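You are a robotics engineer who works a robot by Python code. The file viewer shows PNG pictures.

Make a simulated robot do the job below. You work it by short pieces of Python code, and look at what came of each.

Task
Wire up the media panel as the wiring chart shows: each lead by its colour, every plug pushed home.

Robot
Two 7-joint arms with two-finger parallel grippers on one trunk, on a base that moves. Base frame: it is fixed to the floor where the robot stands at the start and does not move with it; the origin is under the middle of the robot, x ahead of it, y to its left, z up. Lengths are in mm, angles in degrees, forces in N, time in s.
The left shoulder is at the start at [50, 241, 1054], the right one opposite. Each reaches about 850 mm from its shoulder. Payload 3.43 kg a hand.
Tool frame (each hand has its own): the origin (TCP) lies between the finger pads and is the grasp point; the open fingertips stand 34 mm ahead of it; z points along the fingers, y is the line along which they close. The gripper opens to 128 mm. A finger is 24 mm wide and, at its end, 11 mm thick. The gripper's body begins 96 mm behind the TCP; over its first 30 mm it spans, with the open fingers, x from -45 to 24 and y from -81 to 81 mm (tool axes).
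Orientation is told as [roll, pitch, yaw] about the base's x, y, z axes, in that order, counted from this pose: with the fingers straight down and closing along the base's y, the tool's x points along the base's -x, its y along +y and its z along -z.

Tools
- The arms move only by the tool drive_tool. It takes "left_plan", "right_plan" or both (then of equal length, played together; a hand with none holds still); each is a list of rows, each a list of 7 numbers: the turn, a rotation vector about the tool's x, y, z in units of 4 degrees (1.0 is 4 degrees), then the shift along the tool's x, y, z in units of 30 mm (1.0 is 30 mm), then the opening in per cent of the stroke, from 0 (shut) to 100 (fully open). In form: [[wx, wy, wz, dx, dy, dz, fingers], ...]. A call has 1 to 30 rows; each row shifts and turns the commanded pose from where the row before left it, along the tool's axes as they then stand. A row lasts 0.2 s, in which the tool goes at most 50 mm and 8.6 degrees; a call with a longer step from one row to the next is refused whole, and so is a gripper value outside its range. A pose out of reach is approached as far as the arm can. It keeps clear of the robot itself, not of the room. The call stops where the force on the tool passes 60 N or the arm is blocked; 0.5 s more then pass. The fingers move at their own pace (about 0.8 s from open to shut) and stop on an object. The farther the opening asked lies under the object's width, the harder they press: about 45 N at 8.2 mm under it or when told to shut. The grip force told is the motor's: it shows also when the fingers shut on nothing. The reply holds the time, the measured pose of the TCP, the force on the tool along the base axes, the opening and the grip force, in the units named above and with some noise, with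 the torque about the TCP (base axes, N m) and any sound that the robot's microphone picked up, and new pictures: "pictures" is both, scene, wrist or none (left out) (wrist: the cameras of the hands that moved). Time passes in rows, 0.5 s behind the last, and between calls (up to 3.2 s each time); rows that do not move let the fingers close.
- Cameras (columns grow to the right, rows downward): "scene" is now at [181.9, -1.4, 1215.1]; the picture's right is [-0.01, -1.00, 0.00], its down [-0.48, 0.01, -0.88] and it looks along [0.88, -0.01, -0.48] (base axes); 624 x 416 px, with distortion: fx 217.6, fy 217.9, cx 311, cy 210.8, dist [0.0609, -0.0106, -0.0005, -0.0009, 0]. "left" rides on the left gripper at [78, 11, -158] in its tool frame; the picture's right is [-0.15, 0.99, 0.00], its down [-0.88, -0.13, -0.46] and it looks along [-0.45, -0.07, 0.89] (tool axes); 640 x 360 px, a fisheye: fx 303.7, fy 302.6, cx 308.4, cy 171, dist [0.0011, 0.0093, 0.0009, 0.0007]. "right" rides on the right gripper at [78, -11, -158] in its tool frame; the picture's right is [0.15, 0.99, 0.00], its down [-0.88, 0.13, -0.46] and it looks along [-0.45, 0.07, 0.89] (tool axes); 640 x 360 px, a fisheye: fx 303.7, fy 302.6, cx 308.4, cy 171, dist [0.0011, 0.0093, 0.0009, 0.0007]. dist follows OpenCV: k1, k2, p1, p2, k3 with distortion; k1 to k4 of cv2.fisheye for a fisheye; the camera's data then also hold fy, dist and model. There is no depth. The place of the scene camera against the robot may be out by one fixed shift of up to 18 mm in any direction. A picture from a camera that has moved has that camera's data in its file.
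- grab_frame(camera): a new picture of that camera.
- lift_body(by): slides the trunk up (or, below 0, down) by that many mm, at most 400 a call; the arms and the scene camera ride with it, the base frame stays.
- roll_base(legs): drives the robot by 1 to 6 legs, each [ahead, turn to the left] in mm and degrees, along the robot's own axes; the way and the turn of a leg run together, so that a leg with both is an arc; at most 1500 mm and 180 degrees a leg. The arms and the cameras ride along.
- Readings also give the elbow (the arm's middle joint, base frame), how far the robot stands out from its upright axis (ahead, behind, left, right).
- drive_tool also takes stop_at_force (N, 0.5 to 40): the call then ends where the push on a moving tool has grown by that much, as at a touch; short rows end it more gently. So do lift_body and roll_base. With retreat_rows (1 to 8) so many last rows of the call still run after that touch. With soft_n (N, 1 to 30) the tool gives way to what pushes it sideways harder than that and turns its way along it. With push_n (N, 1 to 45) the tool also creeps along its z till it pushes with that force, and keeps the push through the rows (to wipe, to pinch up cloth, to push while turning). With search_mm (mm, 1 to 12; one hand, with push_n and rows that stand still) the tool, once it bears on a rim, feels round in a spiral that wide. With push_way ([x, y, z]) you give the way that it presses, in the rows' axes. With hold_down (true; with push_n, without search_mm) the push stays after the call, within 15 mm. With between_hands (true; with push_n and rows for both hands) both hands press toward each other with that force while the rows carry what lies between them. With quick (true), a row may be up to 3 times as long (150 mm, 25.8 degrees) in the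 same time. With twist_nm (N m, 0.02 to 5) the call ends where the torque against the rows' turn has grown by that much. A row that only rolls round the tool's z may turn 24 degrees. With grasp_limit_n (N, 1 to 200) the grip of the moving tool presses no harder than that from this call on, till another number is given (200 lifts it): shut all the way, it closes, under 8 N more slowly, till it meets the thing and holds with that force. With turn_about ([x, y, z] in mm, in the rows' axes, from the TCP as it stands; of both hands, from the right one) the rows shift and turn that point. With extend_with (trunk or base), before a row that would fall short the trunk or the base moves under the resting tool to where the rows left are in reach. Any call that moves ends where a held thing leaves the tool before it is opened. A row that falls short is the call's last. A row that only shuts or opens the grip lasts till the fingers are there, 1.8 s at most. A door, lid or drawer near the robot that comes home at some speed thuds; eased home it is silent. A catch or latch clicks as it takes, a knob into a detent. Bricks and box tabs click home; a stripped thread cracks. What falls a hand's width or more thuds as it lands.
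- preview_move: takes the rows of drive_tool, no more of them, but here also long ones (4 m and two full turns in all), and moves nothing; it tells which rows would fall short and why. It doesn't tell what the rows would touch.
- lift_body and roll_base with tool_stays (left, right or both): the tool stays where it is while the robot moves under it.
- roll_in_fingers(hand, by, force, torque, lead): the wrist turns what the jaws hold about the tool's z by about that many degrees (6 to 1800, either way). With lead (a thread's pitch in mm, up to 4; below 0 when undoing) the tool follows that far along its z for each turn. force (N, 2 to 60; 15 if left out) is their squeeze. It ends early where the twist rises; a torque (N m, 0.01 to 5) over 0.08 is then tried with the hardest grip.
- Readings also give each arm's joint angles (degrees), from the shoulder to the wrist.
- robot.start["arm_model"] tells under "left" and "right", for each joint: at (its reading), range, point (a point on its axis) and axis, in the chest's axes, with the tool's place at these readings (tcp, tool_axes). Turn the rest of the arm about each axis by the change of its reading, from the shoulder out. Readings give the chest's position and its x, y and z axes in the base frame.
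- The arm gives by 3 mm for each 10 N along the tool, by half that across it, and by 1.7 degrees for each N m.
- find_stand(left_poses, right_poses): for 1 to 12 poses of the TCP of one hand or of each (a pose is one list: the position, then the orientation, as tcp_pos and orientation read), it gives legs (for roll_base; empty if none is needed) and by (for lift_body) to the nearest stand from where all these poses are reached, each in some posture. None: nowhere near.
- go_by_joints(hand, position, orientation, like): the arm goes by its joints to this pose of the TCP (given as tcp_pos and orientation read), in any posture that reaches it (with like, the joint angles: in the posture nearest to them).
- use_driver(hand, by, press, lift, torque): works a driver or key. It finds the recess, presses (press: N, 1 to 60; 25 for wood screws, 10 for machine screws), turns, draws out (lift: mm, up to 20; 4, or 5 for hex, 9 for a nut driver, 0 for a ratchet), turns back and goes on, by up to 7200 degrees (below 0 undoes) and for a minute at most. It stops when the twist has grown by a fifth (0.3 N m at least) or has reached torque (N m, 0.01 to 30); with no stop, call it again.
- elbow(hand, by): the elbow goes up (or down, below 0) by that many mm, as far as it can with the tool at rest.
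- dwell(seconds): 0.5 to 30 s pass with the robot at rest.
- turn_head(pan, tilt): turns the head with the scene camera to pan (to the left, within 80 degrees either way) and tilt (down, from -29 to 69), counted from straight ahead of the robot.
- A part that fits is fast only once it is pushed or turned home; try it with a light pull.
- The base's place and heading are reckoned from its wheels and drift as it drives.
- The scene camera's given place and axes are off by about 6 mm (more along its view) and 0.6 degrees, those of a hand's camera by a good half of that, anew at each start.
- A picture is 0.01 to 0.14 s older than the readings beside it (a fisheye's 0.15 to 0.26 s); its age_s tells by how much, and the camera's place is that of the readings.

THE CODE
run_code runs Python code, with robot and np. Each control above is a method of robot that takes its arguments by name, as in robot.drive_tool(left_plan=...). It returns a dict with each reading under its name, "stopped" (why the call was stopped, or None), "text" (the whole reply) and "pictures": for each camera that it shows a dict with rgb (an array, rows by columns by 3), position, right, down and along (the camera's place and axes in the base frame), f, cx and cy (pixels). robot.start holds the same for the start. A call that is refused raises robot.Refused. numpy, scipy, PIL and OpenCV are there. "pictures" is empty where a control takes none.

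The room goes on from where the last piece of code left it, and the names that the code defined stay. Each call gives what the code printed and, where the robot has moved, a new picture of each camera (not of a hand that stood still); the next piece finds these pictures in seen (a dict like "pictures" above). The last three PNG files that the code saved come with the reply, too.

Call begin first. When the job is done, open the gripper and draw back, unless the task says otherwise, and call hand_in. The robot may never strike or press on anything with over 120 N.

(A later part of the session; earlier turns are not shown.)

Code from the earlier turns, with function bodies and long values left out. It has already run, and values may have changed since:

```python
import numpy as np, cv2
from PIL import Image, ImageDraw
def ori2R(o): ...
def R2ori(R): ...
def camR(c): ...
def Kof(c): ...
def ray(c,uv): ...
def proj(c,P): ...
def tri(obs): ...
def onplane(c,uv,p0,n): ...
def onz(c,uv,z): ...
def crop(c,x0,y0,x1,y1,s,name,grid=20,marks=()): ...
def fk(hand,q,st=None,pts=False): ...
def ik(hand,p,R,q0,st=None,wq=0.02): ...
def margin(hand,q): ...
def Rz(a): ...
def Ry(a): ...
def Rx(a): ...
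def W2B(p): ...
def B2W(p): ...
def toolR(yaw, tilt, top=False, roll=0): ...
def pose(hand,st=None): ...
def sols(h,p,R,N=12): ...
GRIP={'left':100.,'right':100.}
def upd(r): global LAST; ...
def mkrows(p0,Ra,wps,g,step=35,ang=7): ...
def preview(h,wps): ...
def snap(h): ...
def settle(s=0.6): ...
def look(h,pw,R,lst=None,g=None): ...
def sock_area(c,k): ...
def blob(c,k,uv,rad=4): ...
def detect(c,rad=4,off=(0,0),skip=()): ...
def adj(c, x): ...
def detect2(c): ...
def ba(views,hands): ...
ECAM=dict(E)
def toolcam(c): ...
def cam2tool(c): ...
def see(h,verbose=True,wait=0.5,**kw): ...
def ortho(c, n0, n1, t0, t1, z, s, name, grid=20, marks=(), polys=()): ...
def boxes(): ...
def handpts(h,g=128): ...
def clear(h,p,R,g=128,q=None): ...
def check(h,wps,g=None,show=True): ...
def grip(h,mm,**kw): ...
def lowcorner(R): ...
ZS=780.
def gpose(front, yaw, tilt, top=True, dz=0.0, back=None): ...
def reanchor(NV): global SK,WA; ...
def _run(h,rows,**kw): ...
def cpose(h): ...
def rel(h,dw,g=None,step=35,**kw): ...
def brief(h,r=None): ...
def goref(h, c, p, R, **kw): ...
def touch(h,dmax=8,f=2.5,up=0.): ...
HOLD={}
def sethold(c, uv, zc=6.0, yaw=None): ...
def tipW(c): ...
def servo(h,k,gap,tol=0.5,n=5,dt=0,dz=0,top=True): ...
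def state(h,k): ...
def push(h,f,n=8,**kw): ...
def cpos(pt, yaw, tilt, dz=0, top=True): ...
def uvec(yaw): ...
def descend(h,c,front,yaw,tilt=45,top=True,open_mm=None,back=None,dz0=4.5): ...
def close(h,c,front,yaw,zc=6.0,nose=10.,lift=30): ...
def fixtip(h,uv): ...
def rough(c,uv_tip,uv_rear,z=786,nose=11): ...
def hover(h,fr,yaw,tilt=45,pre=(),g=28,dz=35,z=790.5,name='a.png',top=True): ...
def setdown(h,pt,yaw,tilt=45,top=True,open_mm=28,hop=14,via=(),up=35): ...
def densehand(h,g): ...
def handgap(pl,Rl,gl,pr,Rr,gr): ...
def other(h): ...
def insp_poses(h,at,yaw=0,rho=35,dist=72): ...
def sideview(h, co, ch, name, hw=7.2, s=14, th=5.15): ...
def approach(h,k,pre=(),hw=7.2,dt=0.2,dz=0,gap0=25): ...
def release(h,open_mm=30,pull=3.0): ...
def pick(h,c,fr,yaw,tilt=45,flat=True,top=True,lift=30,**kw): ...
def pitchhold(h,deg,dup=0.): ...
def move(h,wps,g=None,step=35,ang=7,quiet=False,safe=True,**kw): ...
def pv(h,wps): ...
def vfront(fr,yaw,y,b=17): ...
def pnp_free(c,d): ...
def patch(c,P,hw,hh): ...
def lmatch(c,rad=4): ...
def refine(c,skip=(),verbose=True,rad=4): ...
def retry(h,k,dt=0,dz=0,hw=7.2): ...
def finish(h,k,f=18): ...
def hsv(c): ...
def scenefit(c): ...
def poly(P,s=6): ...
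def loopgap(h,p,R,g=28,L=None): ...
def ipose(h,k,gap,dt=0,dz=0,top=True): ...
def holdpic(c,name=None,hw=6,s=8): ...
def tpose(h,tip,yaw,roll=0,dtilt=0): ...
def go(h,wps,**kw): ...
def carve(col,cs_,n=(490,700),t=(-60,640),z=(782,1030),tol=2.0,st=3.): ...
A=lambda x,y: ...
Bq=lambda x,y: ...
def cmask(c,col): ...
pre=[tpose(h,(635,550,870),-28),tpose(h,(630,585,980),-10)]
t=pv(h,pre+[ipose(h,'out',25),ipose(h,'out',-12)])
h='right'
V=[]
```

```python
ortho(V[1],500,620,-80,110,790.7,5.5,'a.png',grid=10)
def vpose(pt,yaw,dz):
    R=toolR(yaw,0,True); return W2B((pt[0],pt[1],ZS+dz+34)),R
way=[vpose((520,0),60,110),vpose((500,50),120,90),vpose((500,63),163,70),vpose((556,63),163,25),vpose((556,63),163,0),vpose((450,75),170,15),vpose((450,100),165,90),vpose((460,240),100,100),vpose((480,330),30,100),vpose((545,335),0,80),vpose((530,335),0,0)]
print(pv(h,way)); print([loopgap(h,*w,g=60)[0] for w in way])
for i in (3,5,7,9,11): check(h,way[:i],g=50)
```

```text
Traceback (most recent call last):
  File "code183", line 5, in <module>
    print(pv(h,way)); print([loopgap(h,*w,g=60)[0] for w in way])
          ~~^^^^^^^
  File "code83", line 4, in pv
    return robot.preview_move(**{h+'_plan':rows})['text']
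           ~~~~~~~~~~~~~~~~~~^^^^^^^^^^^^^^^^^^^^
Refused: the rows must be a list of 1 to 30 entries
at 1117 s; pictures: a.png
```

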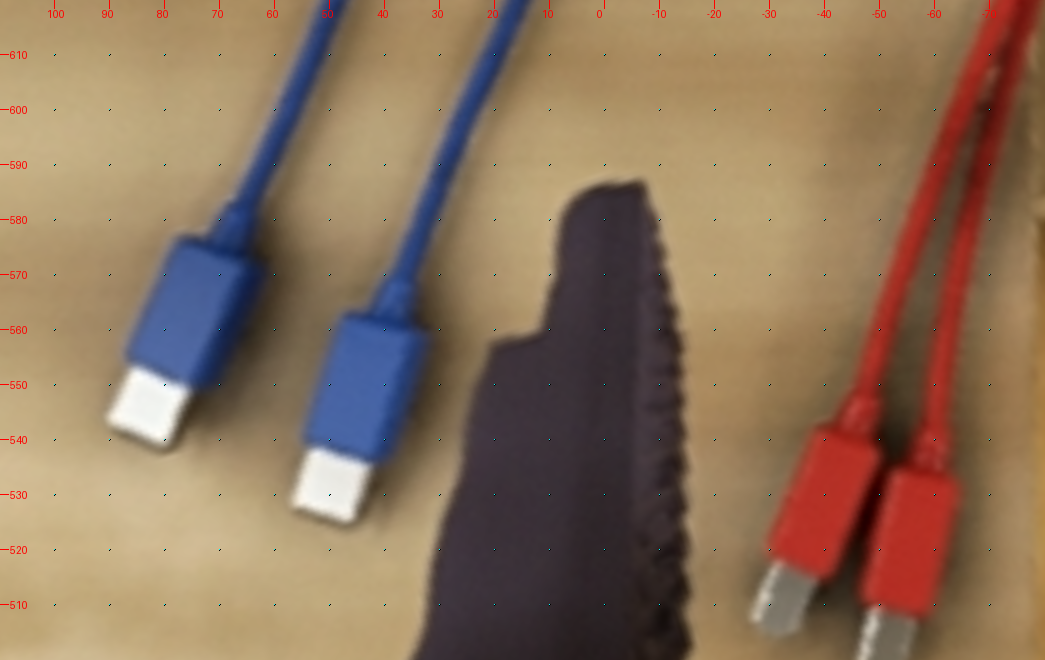

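```python
def pv(h,wps):
    p0,Ra=pose(h)
    for st,an in ((80,15),(150,25),(300,45)):
        rows=mkrows(p0,Ra,wps,GRIP[h],step=st,ang=an)
        if len(rows)<=30: break
    return robot.preview_move(**{h+'_plan':rows})['text']
m=(556.5,60.3)
way=[vpose((520,0),60,110),vpose((500,50),120,90),vpose((510,70),157,60),vpose(m,157,22)]
rest=[vpose(m,157,0),vpose((450,85),165,15),vpose((450,100),165,90),vpose((460,240),100,100),vpose((480,330),30,100),vpose((530,335),0,80),vpose((515,335),0,0)]
print(pv(h,way+rest)); print([loopgap(h,*w,g=60)[0] for w in way+rest])
for i in (4,6,8,11): check(h,(way+rest)[:i],g=50)
go(h,way,g=64/1.28,step=20,quiet=True); brief(h); c=see(h)
ortho(c,510,610,10,110,790.7,7,'a.png',grid=10,marks=[m])
```

```text
every row is in reach
[114, 83, 89, 34, 33, 106, 120, 44, 57, 11, 4]
check [(22.0, ('shelf', 'finger')), (80.3, ('stub', 'body')), (94.9, ('panel', 'body')), (102.6, ('stub', 'finger'))] ikerr 0.0 margin 26 q [  96.   54. -107.  103.  -89.   77. -108.]
check [(0.0, ('shelf', 'finger')), (80.3, ('stub', 'body')), (94.9, ('panel', 'body')), (102.6, ('stub', 'finger'))] ikerr 0.0 margin 16 q [  97.   62. -110.  128.  -96.   77.  -99.]
check [(0.0, ('shelf', 'finger')), (80.3, ('stub', 'body')), (94.9, ('panel', 'body')), (102.6, ('stub', 'finger'))] ikerr 0.0 margin 15 q [ 106.   31. -102.  119.  -79.   81.  -15.]
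check [(0.0, ('shelf', 'finger')), (80.3, ('stub', 'body')), (84.5, ('panel', 'cam')), (94.9, ('panel', 'body'))] ikerr 0.0 margin 15 q [ 100.    8. -115.   94.  -81.   67.   82.]
right W[558.3  61.5 835.1] F[-0.4 -0.2  0. ] w64.5 g0.0 q[  98   53 -110  103  -88   76 -108] elb[ 353. -144. 1144.]
pic 315 marks 0 res 0.00 x [0. 0. 0. 0. 0. 0.] tcpW [558.15  60.6  836.42]
at 1124 s; pictures: scene, right, a.png
```

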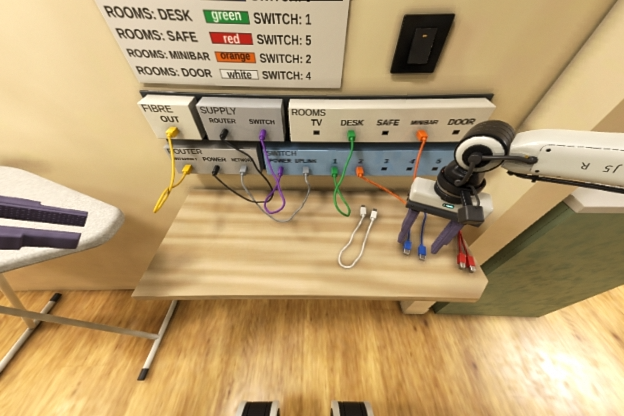

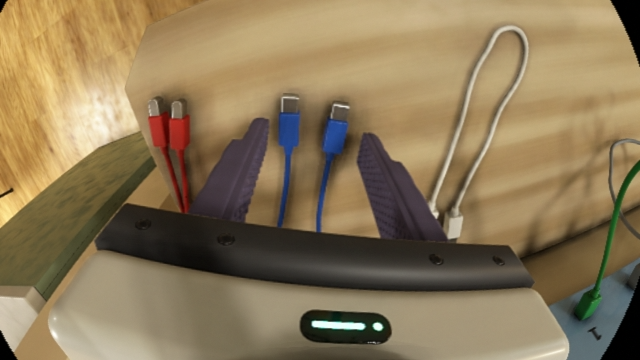

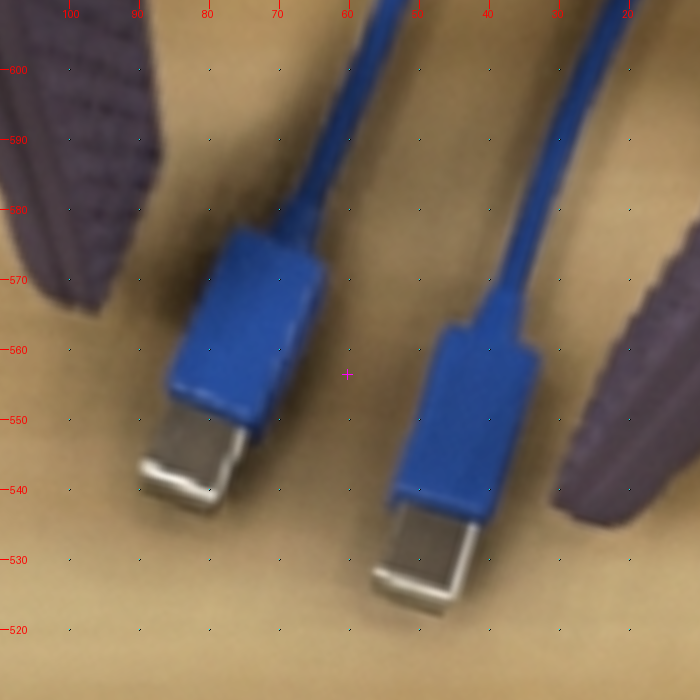

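```python
rel(h,(-1.5,-0.5,-16),step=6); touch(h,dmax=10); rel(h,(0,0,1.5))
grip(h,24,grasp_limit_n=20); brief(h)
c=see(h,verbose=False); I1=crop(c,250,70,390,200,4,None,grid=0)
go(h,[vpose((520,68),160,5),vpose((468,75),165,4)],step=8,quiet=True); brief(h)
c=see(h,verbose=False); I2=crop(c,250,70,390,200,4,None,grid=0)
Image.fromarray(np.hstack([I1,I2])).save('a.png')
```

```text
touch True corner [544.66  64.22 779.56] F [ 0.12 -0.38  0.4 ]
right W[556.   59.8 815.5] F[ 0.5 -0.3 -0.4] w28.9 g21.8 q[  96   53 -111  103  -90   73 -108] elb[ 350. -145. 1137.]
right W[467.5  75.7 818.5] F[ 1.  -0.5 -0.5] w28.9 g21.7 q[  97   61 -112  123  -96   75 -103] elb[ 318. -171. 1134.]
at 1136 s; pictures: scene, right, a.png
```

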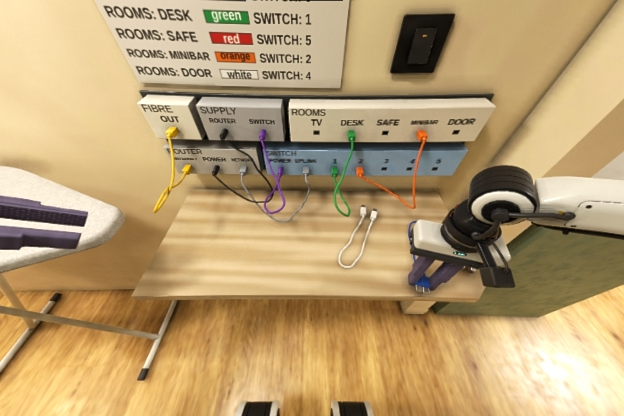

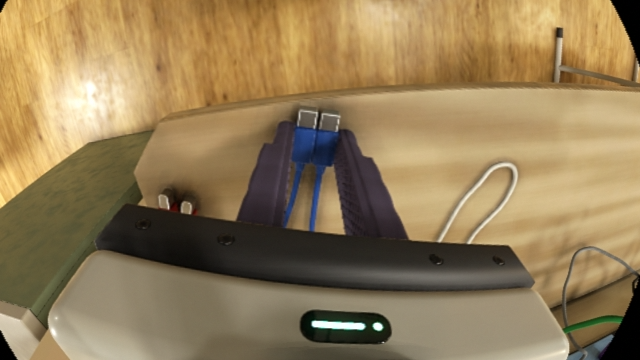

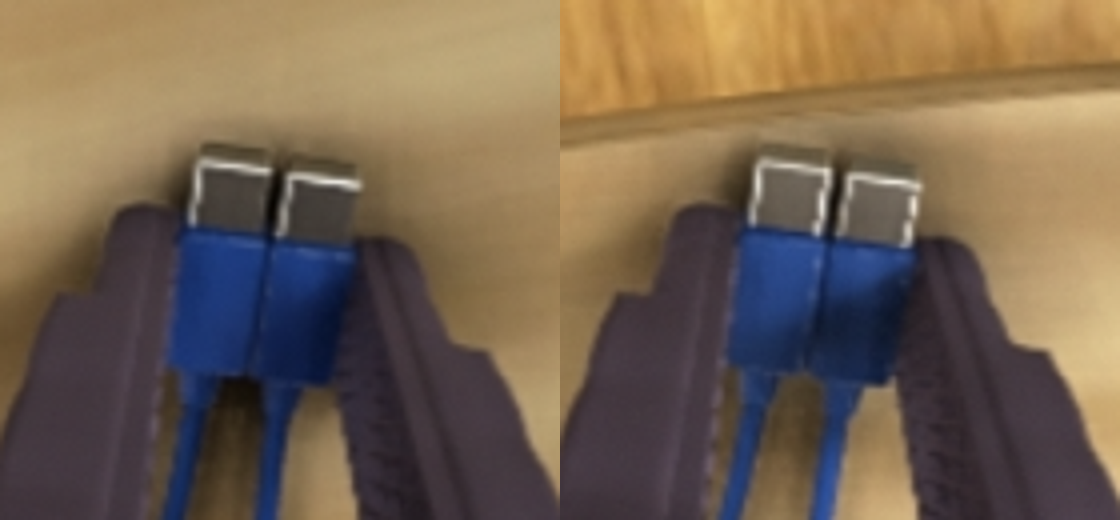

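```python
touch(h,dmax=7); grip(h,35)
way=[cpos((474,73.4),165,12,3),cpos((477,72.6),165,30,3)]
print([loopgap(h,*w,g=35)[0] for w in way]); check(h,way)
go(h,way,step=6,ang=5,quiet=True); touch(h,dmax=6); rel(h,(0,0,0.7)); grip(h,24); brief(h)
c=see(h,verbose=False); crop(c,250,70,390,200,4,'a.png',grid=0)
```

```text
touch True corner [480.98  72.62 781.06] F [-0.79 -0.14  1.3 ]
[102, 36]
check [(2.6, ('shelf', 'finger')), (72.1, ('panel', 'wrist')), (82.2, ('panel', 'arm')), (99.1, ('shelf', 'body'))] ikerr 0.0 margin 25 q [  90.   49. -107.   90.  -66.   90. -128.]
touch True corner [475.5   73.15 780.57] F [-0.58 -0.5  -0.2 ]
right W[481.9  71.1 816.1] F[-0.7  0.9  0.2] w29.0 g21.7 q[  89   49 -108   90  -66   90 -128] elb[ 367. -130. 1115.]
at 1149 s; pictures: scene, right, a.png
```

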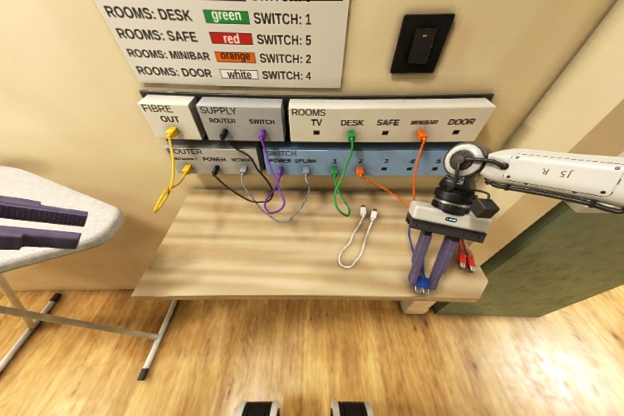

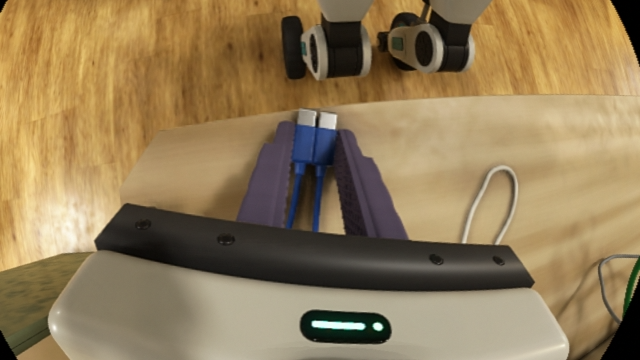

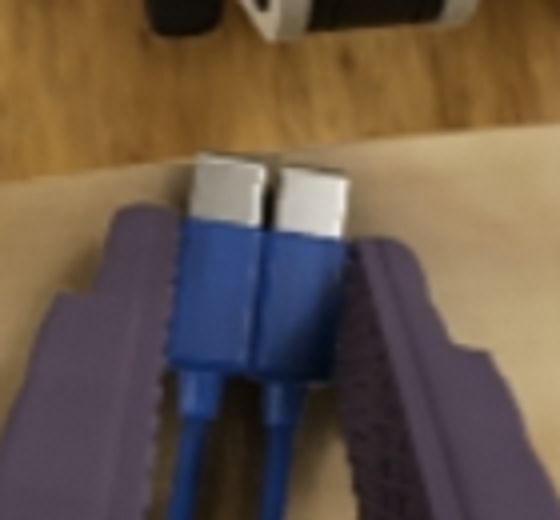

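```python
way=[cpos((450,85),165,30,25),cpos((435,100),160,30,110)]
print([loopgap(h,*w,g=35)[0] for w in way])
go(h,way,step=10,quiet=True); brief(h)
cs=adj(snap('scene'),ECAM['scene']); crop(cs,330,170,500,330,5,'a.png',grid=10); cl=see('left',verbose=False)
```

```text
[64, 119]
right W[440.2  98.9 925.5] F[ 0.5 -0.6 -0.6] w29.0 g21.9 q[ 101   55 -102  105  -57   96 -111] elb[ 341. -151. 1156.]
at 1153 s; pictures: scene, right, a.png
```

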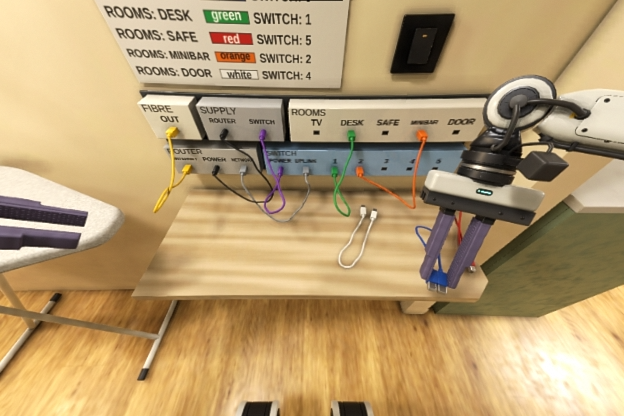

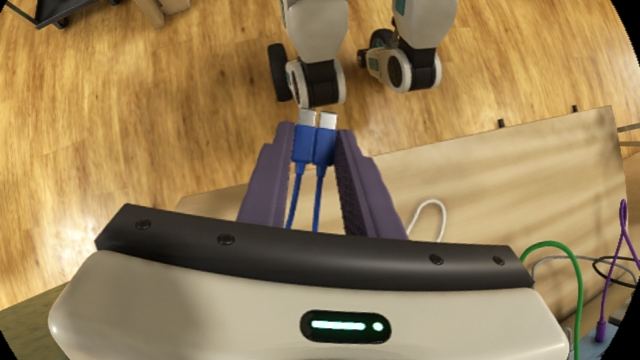

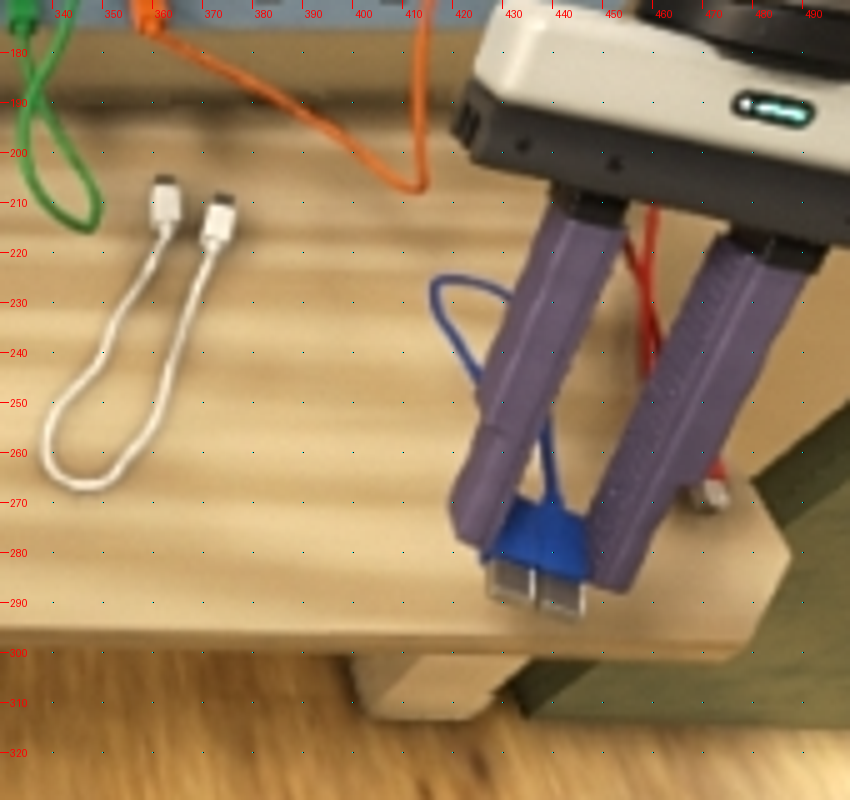

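```python
way=[cpos((435,190),112,30,125),cpos((450,290),62,30,125),cpos((495,325),20,30,120),cpos((550,325),0,30,60),cpos((565,325),0,30,12)]
print([loopgap(h,*w,g=35)[0] for w in way]); check(h,way)
go(h,way,step=12,ang=5,quiet=True); brief(h)
c=see(h,verbose=False); crop(c,220,60,420,220,4,'a.png',grid=0)
```

```text
[98, 77, 56, 36, 14]
check [(12.0, ('shelf', 'finger')), (108.1, ('shelf', 'body')), (141.9, ('panel', 'wrist')), (145.3, ('panel', 'body'))] ikerr 0.0 margin 6 q [  96.   11. -113.  110. -122.   74.  108.]
right W[558.3 323.1 826.5] F[-0.2  1.   0.3] w29.0 g21.4 q[  99   10 -116  110 -121   72  109] elb[ 454.   55. 1160.]
at 1162 s; pictures: scene, right, a.png
```

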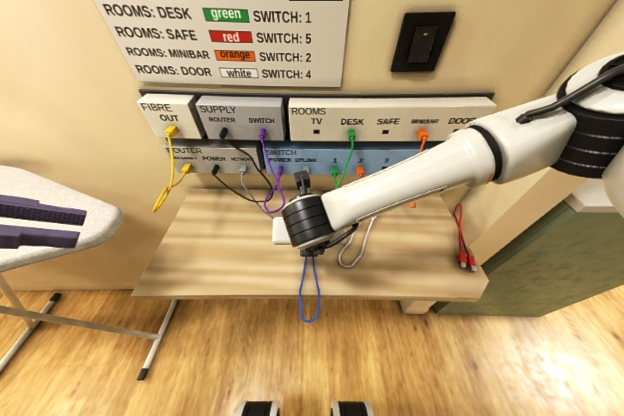

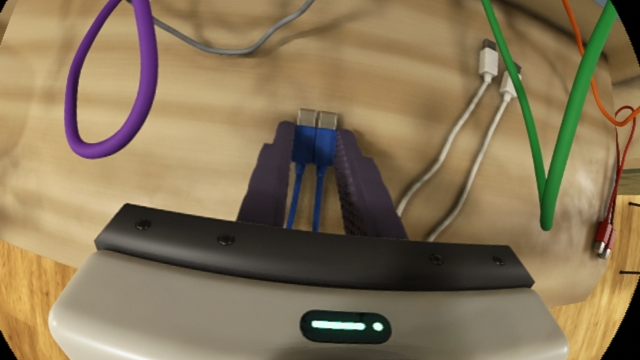

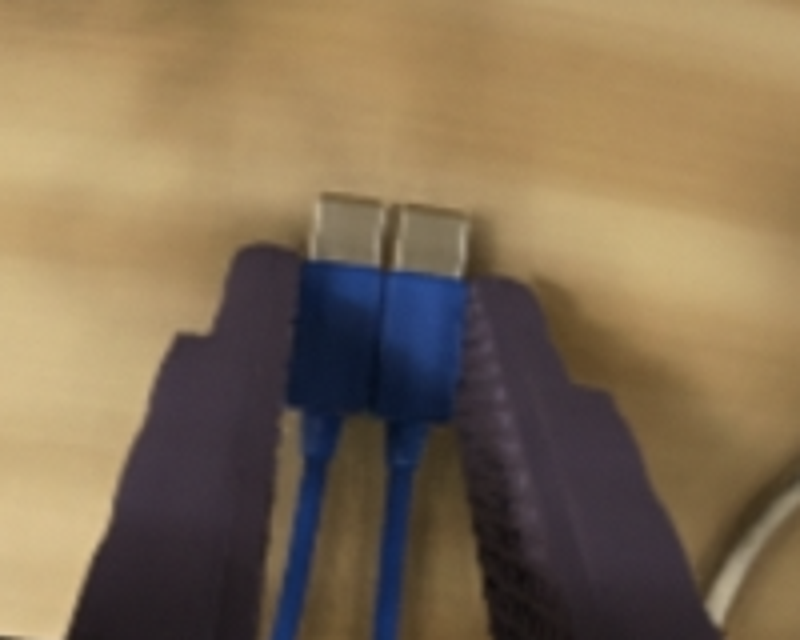

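```python
rel(h,(0,0,-7),step=4); touch(h,dmax=8); grip(h,60,grasp_limit_n=200); rel(h,(-5,0,18),step=8)
c=see(h); ortho(c,480,620,260,390,790.7,6,'a.png',grid=10)
```

```text
touch True corner [564.77 323.71 780.56] F [-0.33 -0.63  0.4 ]
pic 322 marks 0 res 0.00 x [0. 0. 0. 0. 0. 0.] tcpW [553.02 322.83 833.57]
at 1167 s; pictures: scene, right, a.png
```

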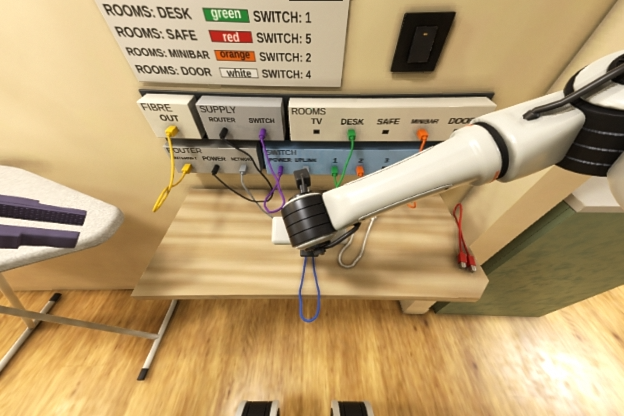

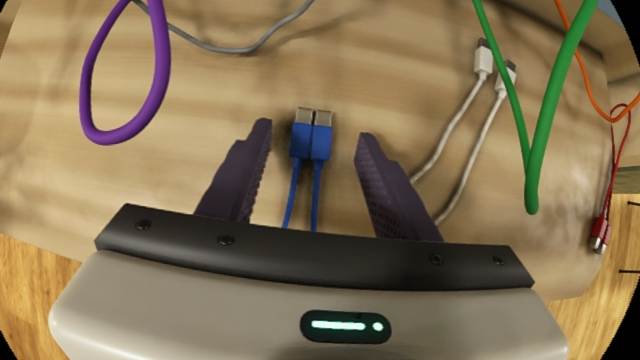

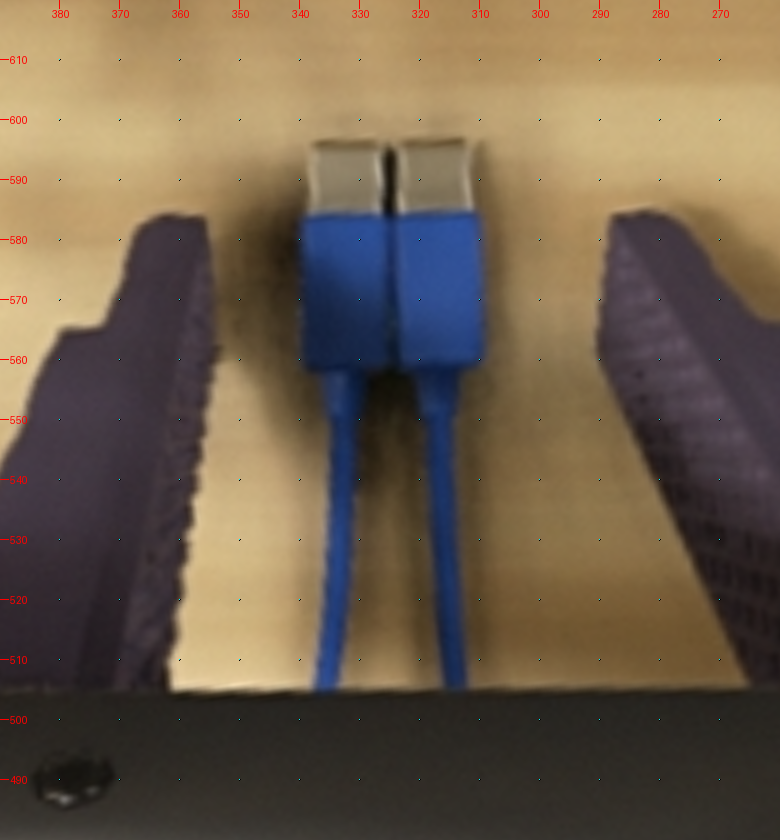

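```python
off=B2W(c['tcp']-c['tcp2']); print(off)
grip(h,10)
go(h,[cpos((515,314+off[1]),2,30,14)],step=10,quiet=True); c=see(h,verbose=False)
cw=B2W(c['tcp2']+lowcorner(c['R2'])); print(cw)
I1=ortho(c,490,600,280,360,784,5,None,grid=10,marks=[cw])
rel(h,(0,314.0-cw[1],-8),step=4); touch(h,dmax=10)
c=see(h,verbose=False); I2=ortho(c,490,600,280,360,784,5,None,grid=10)
Image.fromarray(np.hstack([I1,I2])).save('a.png')
```

```text
[ 0.71  0.77 -0.87]
[515.65 314.88 795.11]
touch True corner [514.55 313.8  779.39] F [ 0.02 -0.41  0.5 ]
at 1173 s; pictures: scene, right, a.png
```

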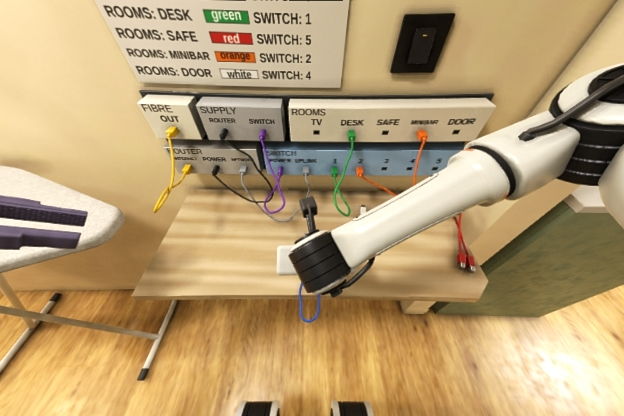

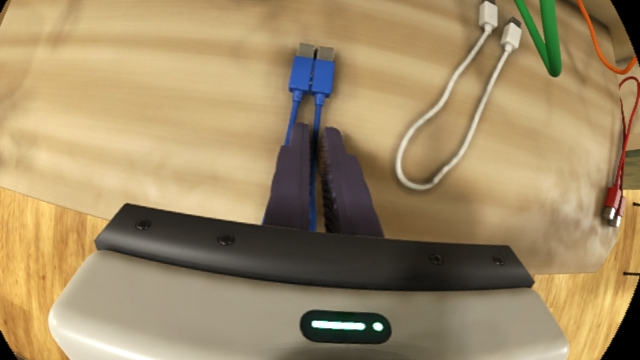

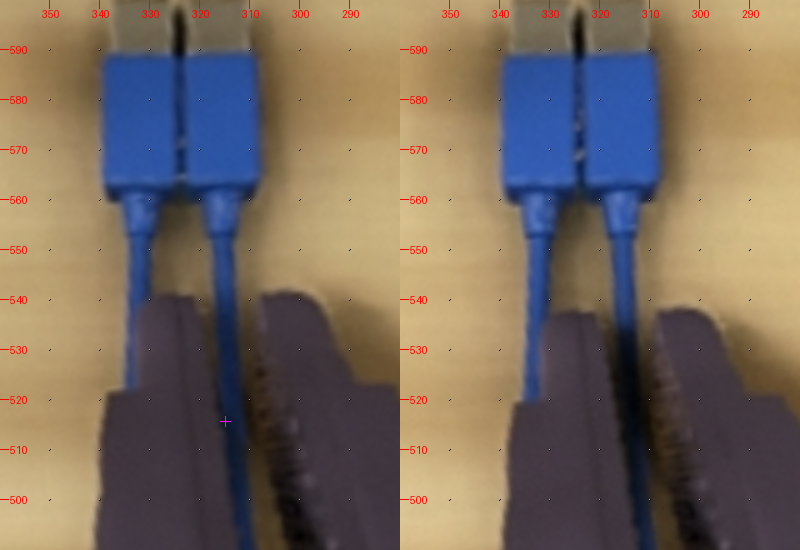

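```python
grip(h,0); brief(h)
go(h,[cpos((515,314),2,30,4),cpos((513,286),-10,30,4)],step=5,ang=3,quiet=True)
c=see(h,verbose=False); I1=ortho(c,480,610,250,360,790,5,None,grid=10)
rel(h,(0,0,-2)); grip(h,10); rel(h,(0,0,22),step=8)
c=see(h,verbose=False); I2=ortho(c,480,610,250,360,790,5,None,grid=10)
Image.fromarray(np.hstack([I1,I2])).save('a.png')
```

```text
right W[507.9 313.5 814.8] F[-0.1 -0.7 -0.2] w2.4 g44.7 q[  98   11 -117  120 -126   75  118] elb[ 458.   49. 1155.]
at 1179 s; pictures: scene, right, a.png
```

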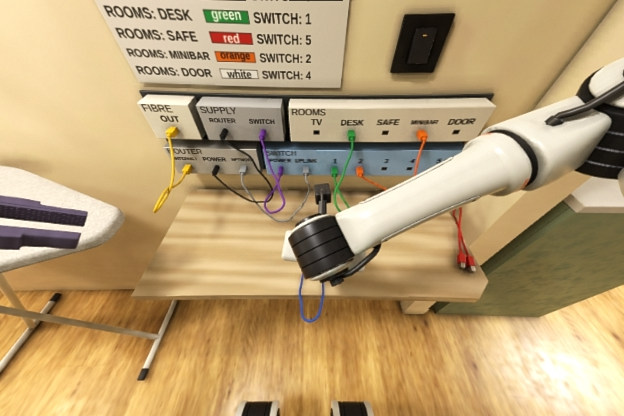

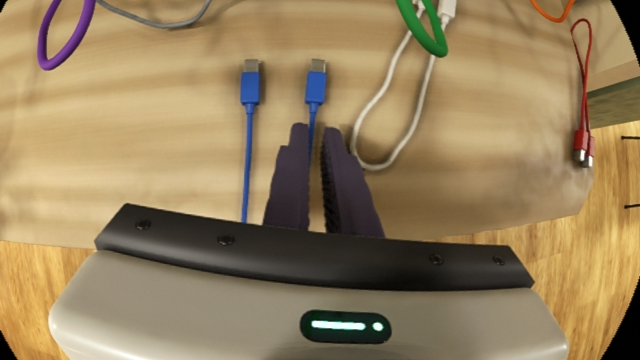

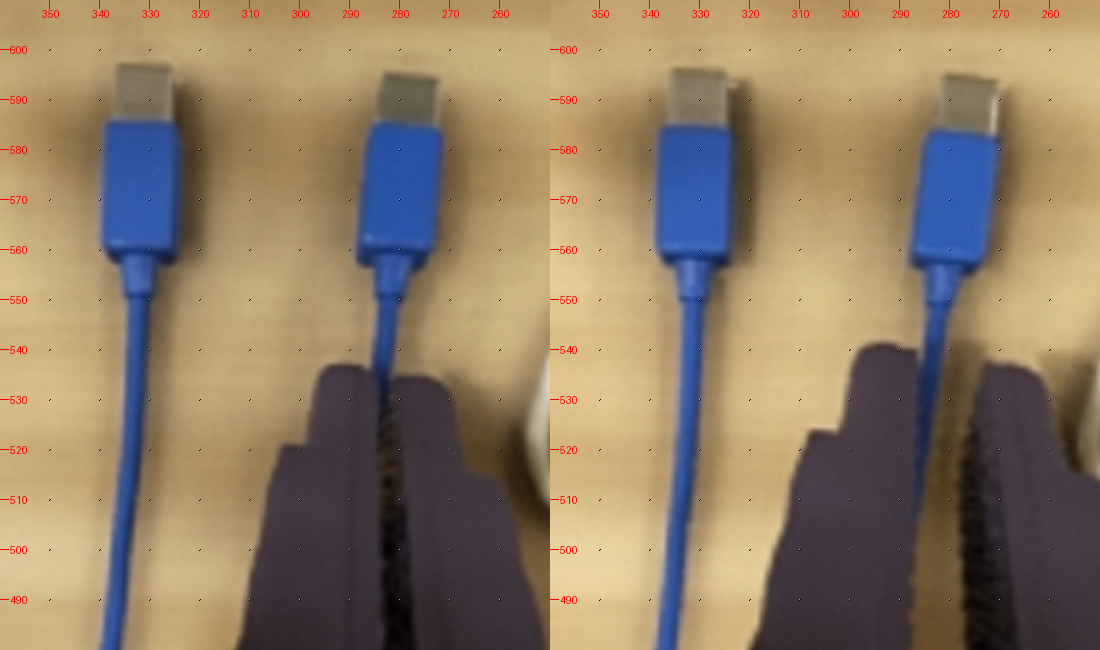

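```python
fr=(583.5,277.2); py=-5; vf=vfront(fr,py,2,b=14)
grip(h,28); way=[gpose(vf,2,44,True,24)]; print(loopgap(h,*way[0])); check(h,way)
go(h,way,step=12,quiet=True); c=see(h)
ortho(c,540,610,245,345,790.7,9,'a.png',grid=10,marks=[fr])
```

```text
(40, array([ 12.,  33., -18.]), array([575., 238., 885.]))
check [(24.0, ('shelf', 'finger')), (94.6, ('shelf', 'body')), (142.6, ('shelf', 'wrist')), (153.7, ('panel', 'finger'))] ikerr 0.0 margin 19 q [  99.   16. -123.  125. -143.   79.  123.]
pic 327 marks 1 res 0.02 x [ 0.15  0.47  0.19 -0.04 -0.01  0.04] tcpW [548.05 278.7  837.47]
at 1182 s; pictures: scene, right, a.png
```

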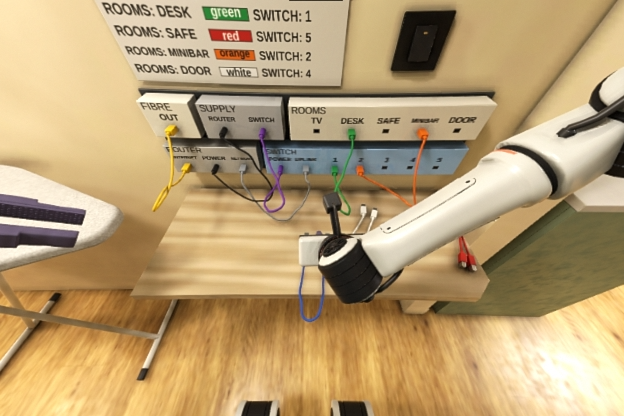

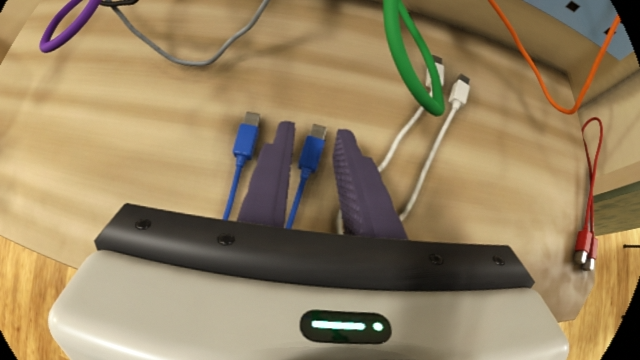

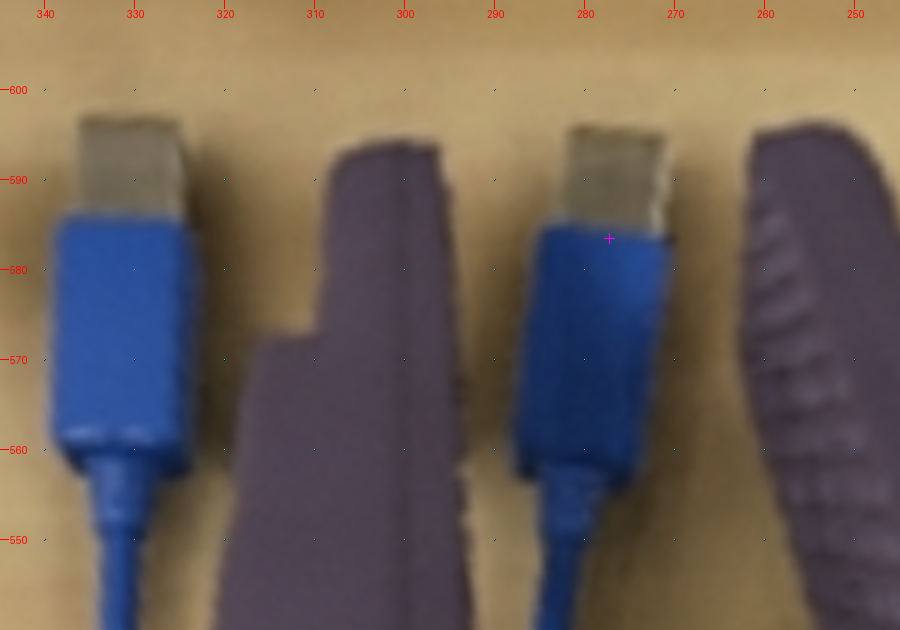

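```python
fr=(584.4,277.8); py=-6; vf=vfront(fr,py,-2,b=14)
c2=pick(h,c,vf,-2,44,lift=14)
way=[cpos((560,240),25,44,16),cpos((555,222),42,44,16)]
print([loopgap(h,*w,g=14)[0] for w in way]); go(h,way,step=8,ang=4,quiet=True); brief(h)
cs=adj(snap('scene'),ECAM['scene']); ortho(cs,360,640,200,420,788,3,'b.png',grid=20)
```

```text
touch True corner [567.66 280.52 779.23] F [1.05 0.65 1.  ]
corner [567.91 279.4  781.84] front ahead 16.6 left -0.0 0
right W[552.7 281.2 812. ] F[-0.2 -0.1 -0.3] w13.7 g45.1 q[  95   12 -124  120 -144   81  126] elb[ 455.   41. 1140.]
width 13.7 F [ 0.57 -0.14  0.6 ]
[47, 57]
right W[544.3 212.  828.1] F[0.5 0.1 1.3] w13.7 g45.4 q[ 102   52 -134  128 -158   32   75] elb[ 351. -144. 1158.]
at 1192 s; pictures: scene, right, a.png, b.png
```

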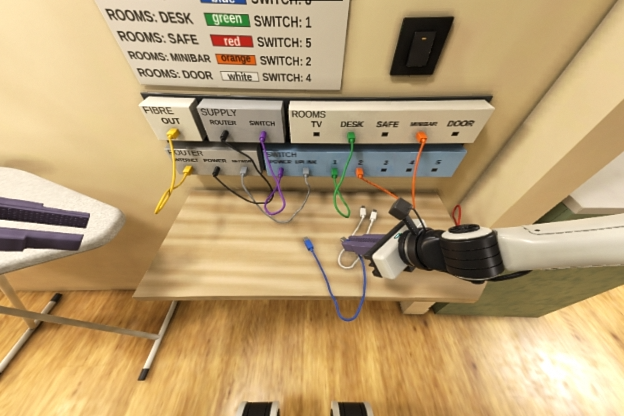

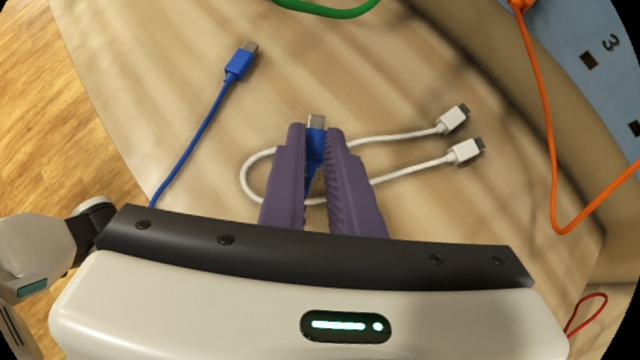

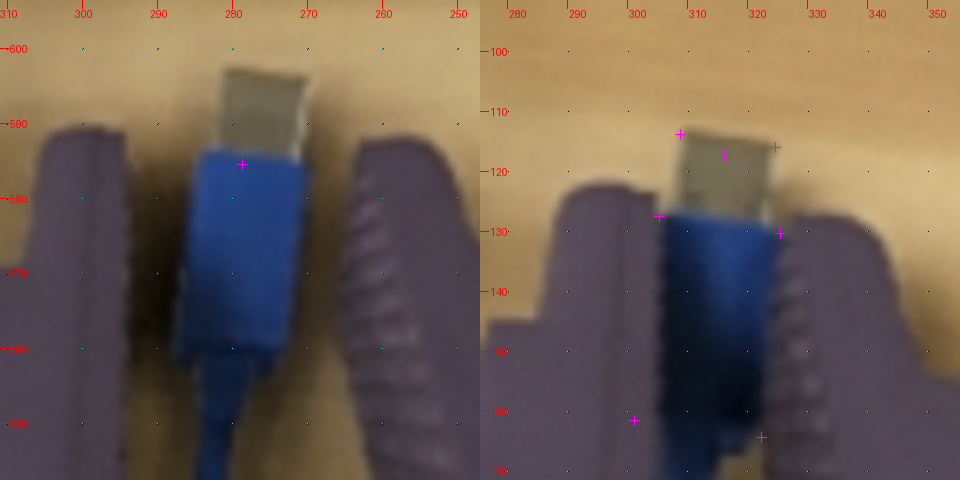

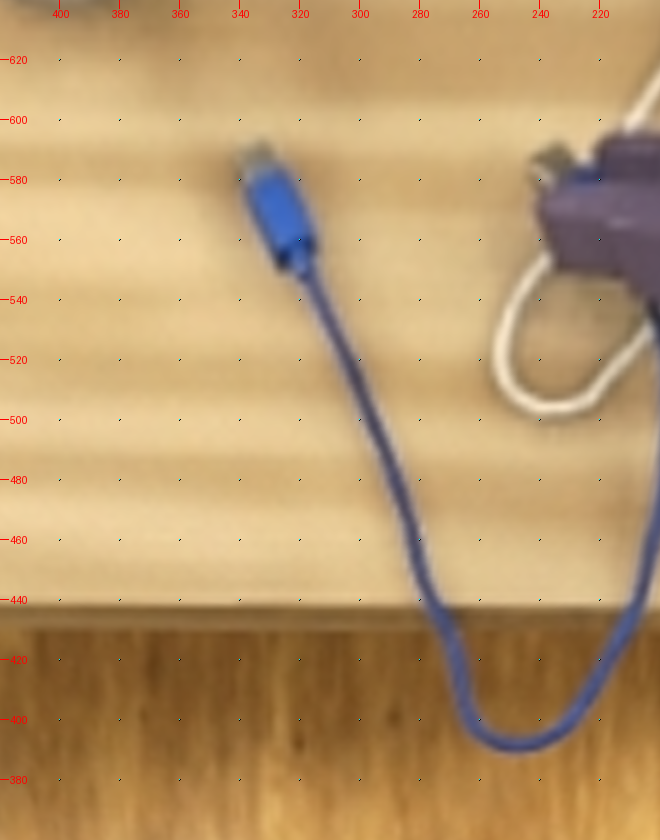

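```python
way=[cpos((545,160),45,44,22)]
go(h,way,step=8,ang=4,quiet=True); brief(h)
c=see(h); cs=adj(snap('scene'),ECAM['scene']); ortho(cs,360,640,120,400,788,3,'a.png',grid=20); ortho(c,520,620,260,360,790.7,6,'b.png',grid=10)
```

```text
right W[534.1 149.2 835. ] F[ 0.1  0.3 -0.6] w13.7 g44.8 q[ 109   67 -139  129 -138   22   44] elb[ 280. -190. 1152.]
pic 332 marks 2 res 0.34 x [ 6.03 -2.93  6.7   0.05 -0.04 -0.03] tcpW [543.29 149.05 831.55]
at 1195 s; pictures: scene, right, a.png, b.png
```

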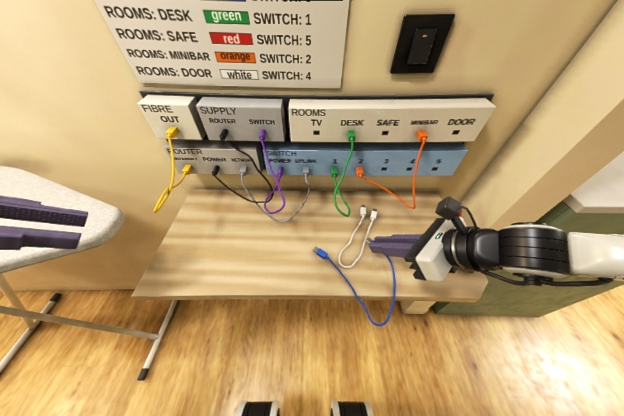

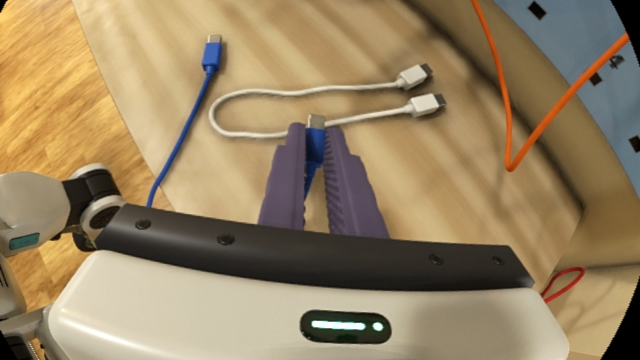

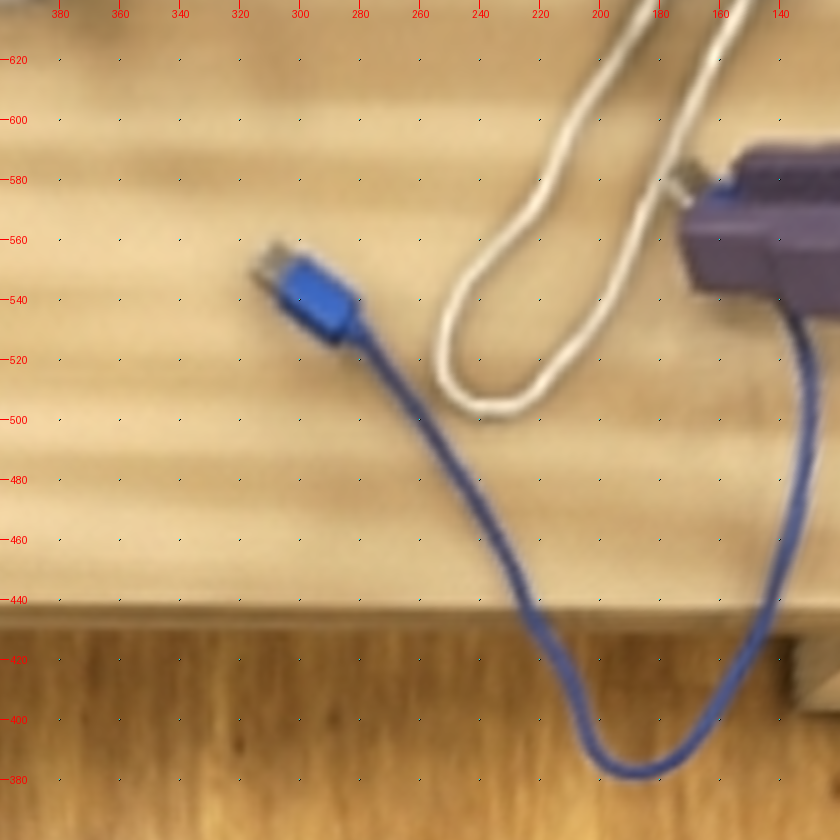

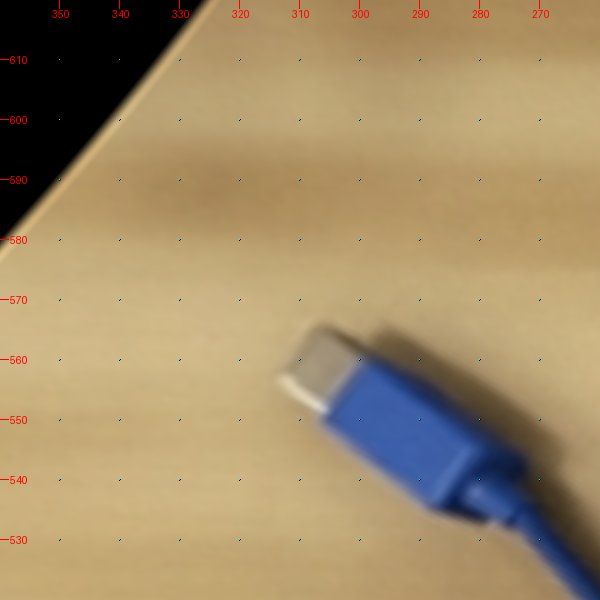

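```python
H=HOLD['right']; H['tip']=H['tip']+0.5*H['u']
cand=[[tpose(h,(590,215,818),22,15),tpose(h,(590,250,830),8,42)],[tpose(h,(590,215,818),25,10),tpose(h,(590,250,830),10,32)]]
for way in cand:
    print(pv(h,way)); check(h,way); print(loopgap(h,*way[-1],g=14))
    for yl in (-10,0,10): print(yl,round(handgap(*gpose((570,325),yl,44,True,0),28,*way[-1],14)),round(handgap(*gpose((570,325),yl,44,True,25),28,*way[-1],14)))
check('left',[cpos((470,480),-70,40,90),cpos((540,380),-25,40,60),gpose((570,325),0,44,True,0)])
```

```text
every row is in reach
check [(26.1, ('shelf', 'finger')), (43.8, ('shelf', 'body')), (121.7, ('shelf', 'wrist')), (149.6, ('panel', 'finger'))] ikerr 0.0 margin 0 q [  60.   63.  -91.  130. -164.   32.  109.]
(22, array([ 12., -26.,   8.]), array([575., 238., 885.]))
-10 22 22
0 6 12
10 12 11
every row is in reach
check [(26.6, ('shelf', 'finger')), (62.0, ('shelf', 'body')), (138.2, ('shelf', 'wrist')), (148.6, ('panel', 'finger'))] ikerr 0.0 margin 2 q [  80.   59. -108.  132. -162.   40.  110.]
(24, array([ 12., -26.,  -5.]), array([568., 241., 894.]))
-10 13 18
0 12 7
10 7 8
check [(0.0, ('shelf', 'finger')), (70.6, ('shelf', 'body')), (120.5, ('shelf', 'wrist')), (150.4, ('board', 'body'))] ikerr 0.0 margin 5 q [  78.   10. -108.  115. -151.   94.  112.]
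at 1196 s; pictures: scene
```

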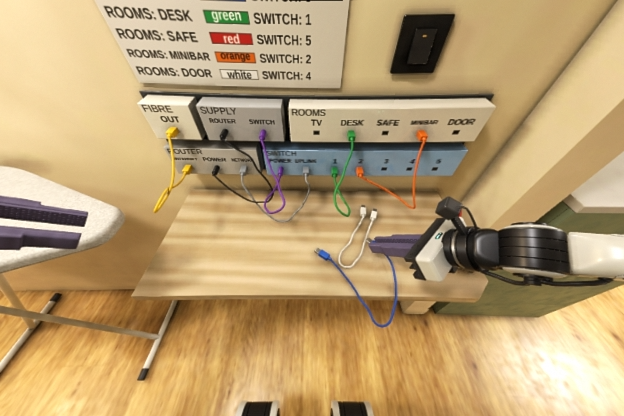

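```python
way=[cpos((512,140),52,44,22),cpos((515,95),62,44,22)]
check(h,way); go(h,way,step=6,ang=4,quiet=True); brief(h)
cs=adj(snap('scene'),ECAM['scene']); ortho(cs,330,610,60,340,788,3,'a.png',grid=20)
```

```text
check [(22.0, ('shelf', 'finger')), (92.6, ('shelf', 'body')), (140.0, ('shelf', 'wrist')), (145.7, ('stub', 'body'))] ikerr 0.1 margin 0 q [ 110.   83. -136.  119.  -66.   30.  -49.]
right W[507.5  82.1 834.6] F[ 0.8  0.1 -0.1] w13.7 g44.6 q[ 112   84 -136  120  -66   31  -49] elb[ 199. -216. 1122.]
at 1199 s; pictures: scene, right, a.png
```

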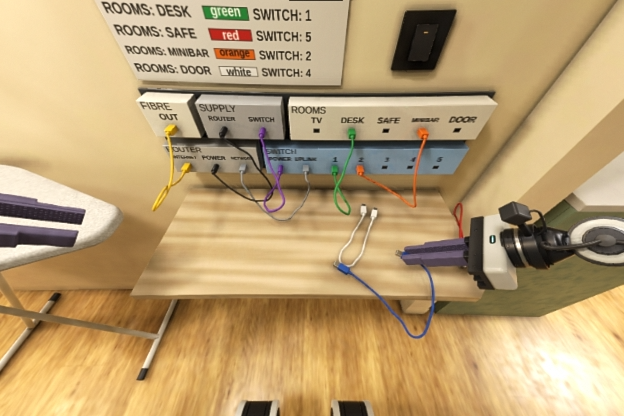

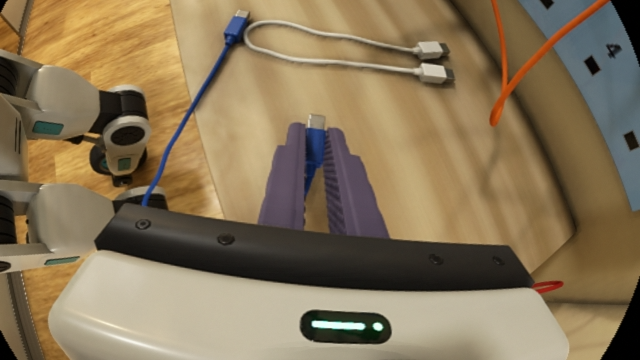

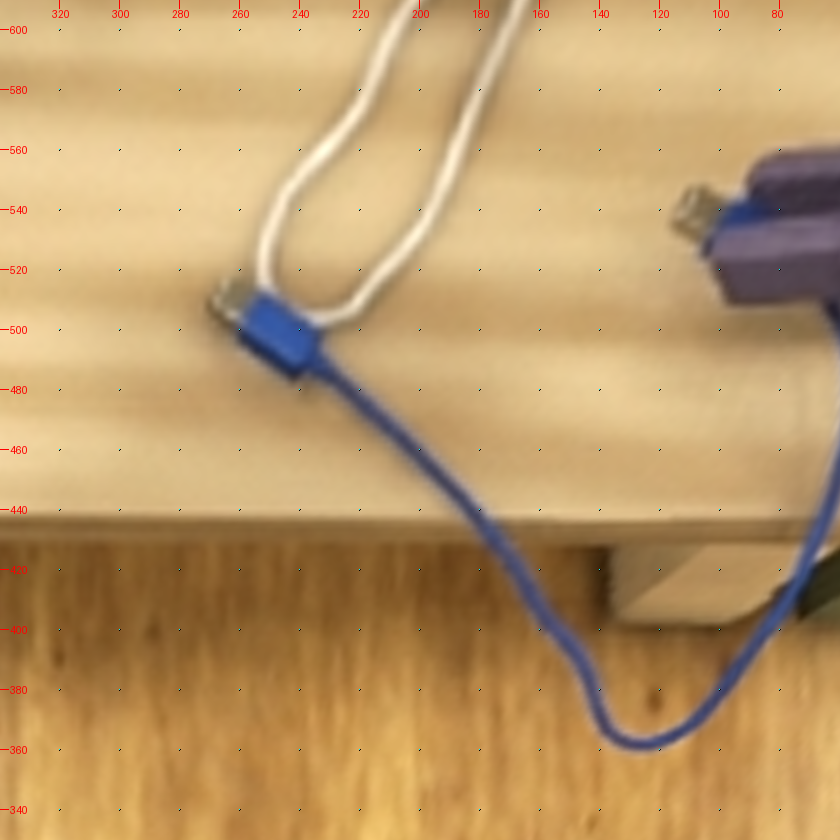

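```python
way=[cpos((515,35),66,44,26),cpos((565,25),70,44,26)]
check(h,way); print([loopgap(h,*w,g=14)[0] for w in way]); go(h,way,step=6,ang=4,quiet=True); brief(h)
cs=adj(snap('scene'),ECAM['scene']); ortho(cs,330,610,0,300,788,3,'a.png',grid=20)
```

```text
check [(23.9, ('shelf', 'finger')), (48.1, ('stub', 'body')), (77.3, ('stub', 'wrist')), (87.3, ('stub', 'arm'))] ikerr 0.0 margin 12 q [ 107.   77. -131.   96.  -40.   47.  -81.]
[105, 65]
right W[560.1  10.2 839. ] F[ 1.  -0.2  0. ] w13.7 g44.7 q[ 103   77 -126   95  -40   48  -81] elb[ 234. -207. 1129.]
at 1205 s; pictures: scene, right, a.png
```

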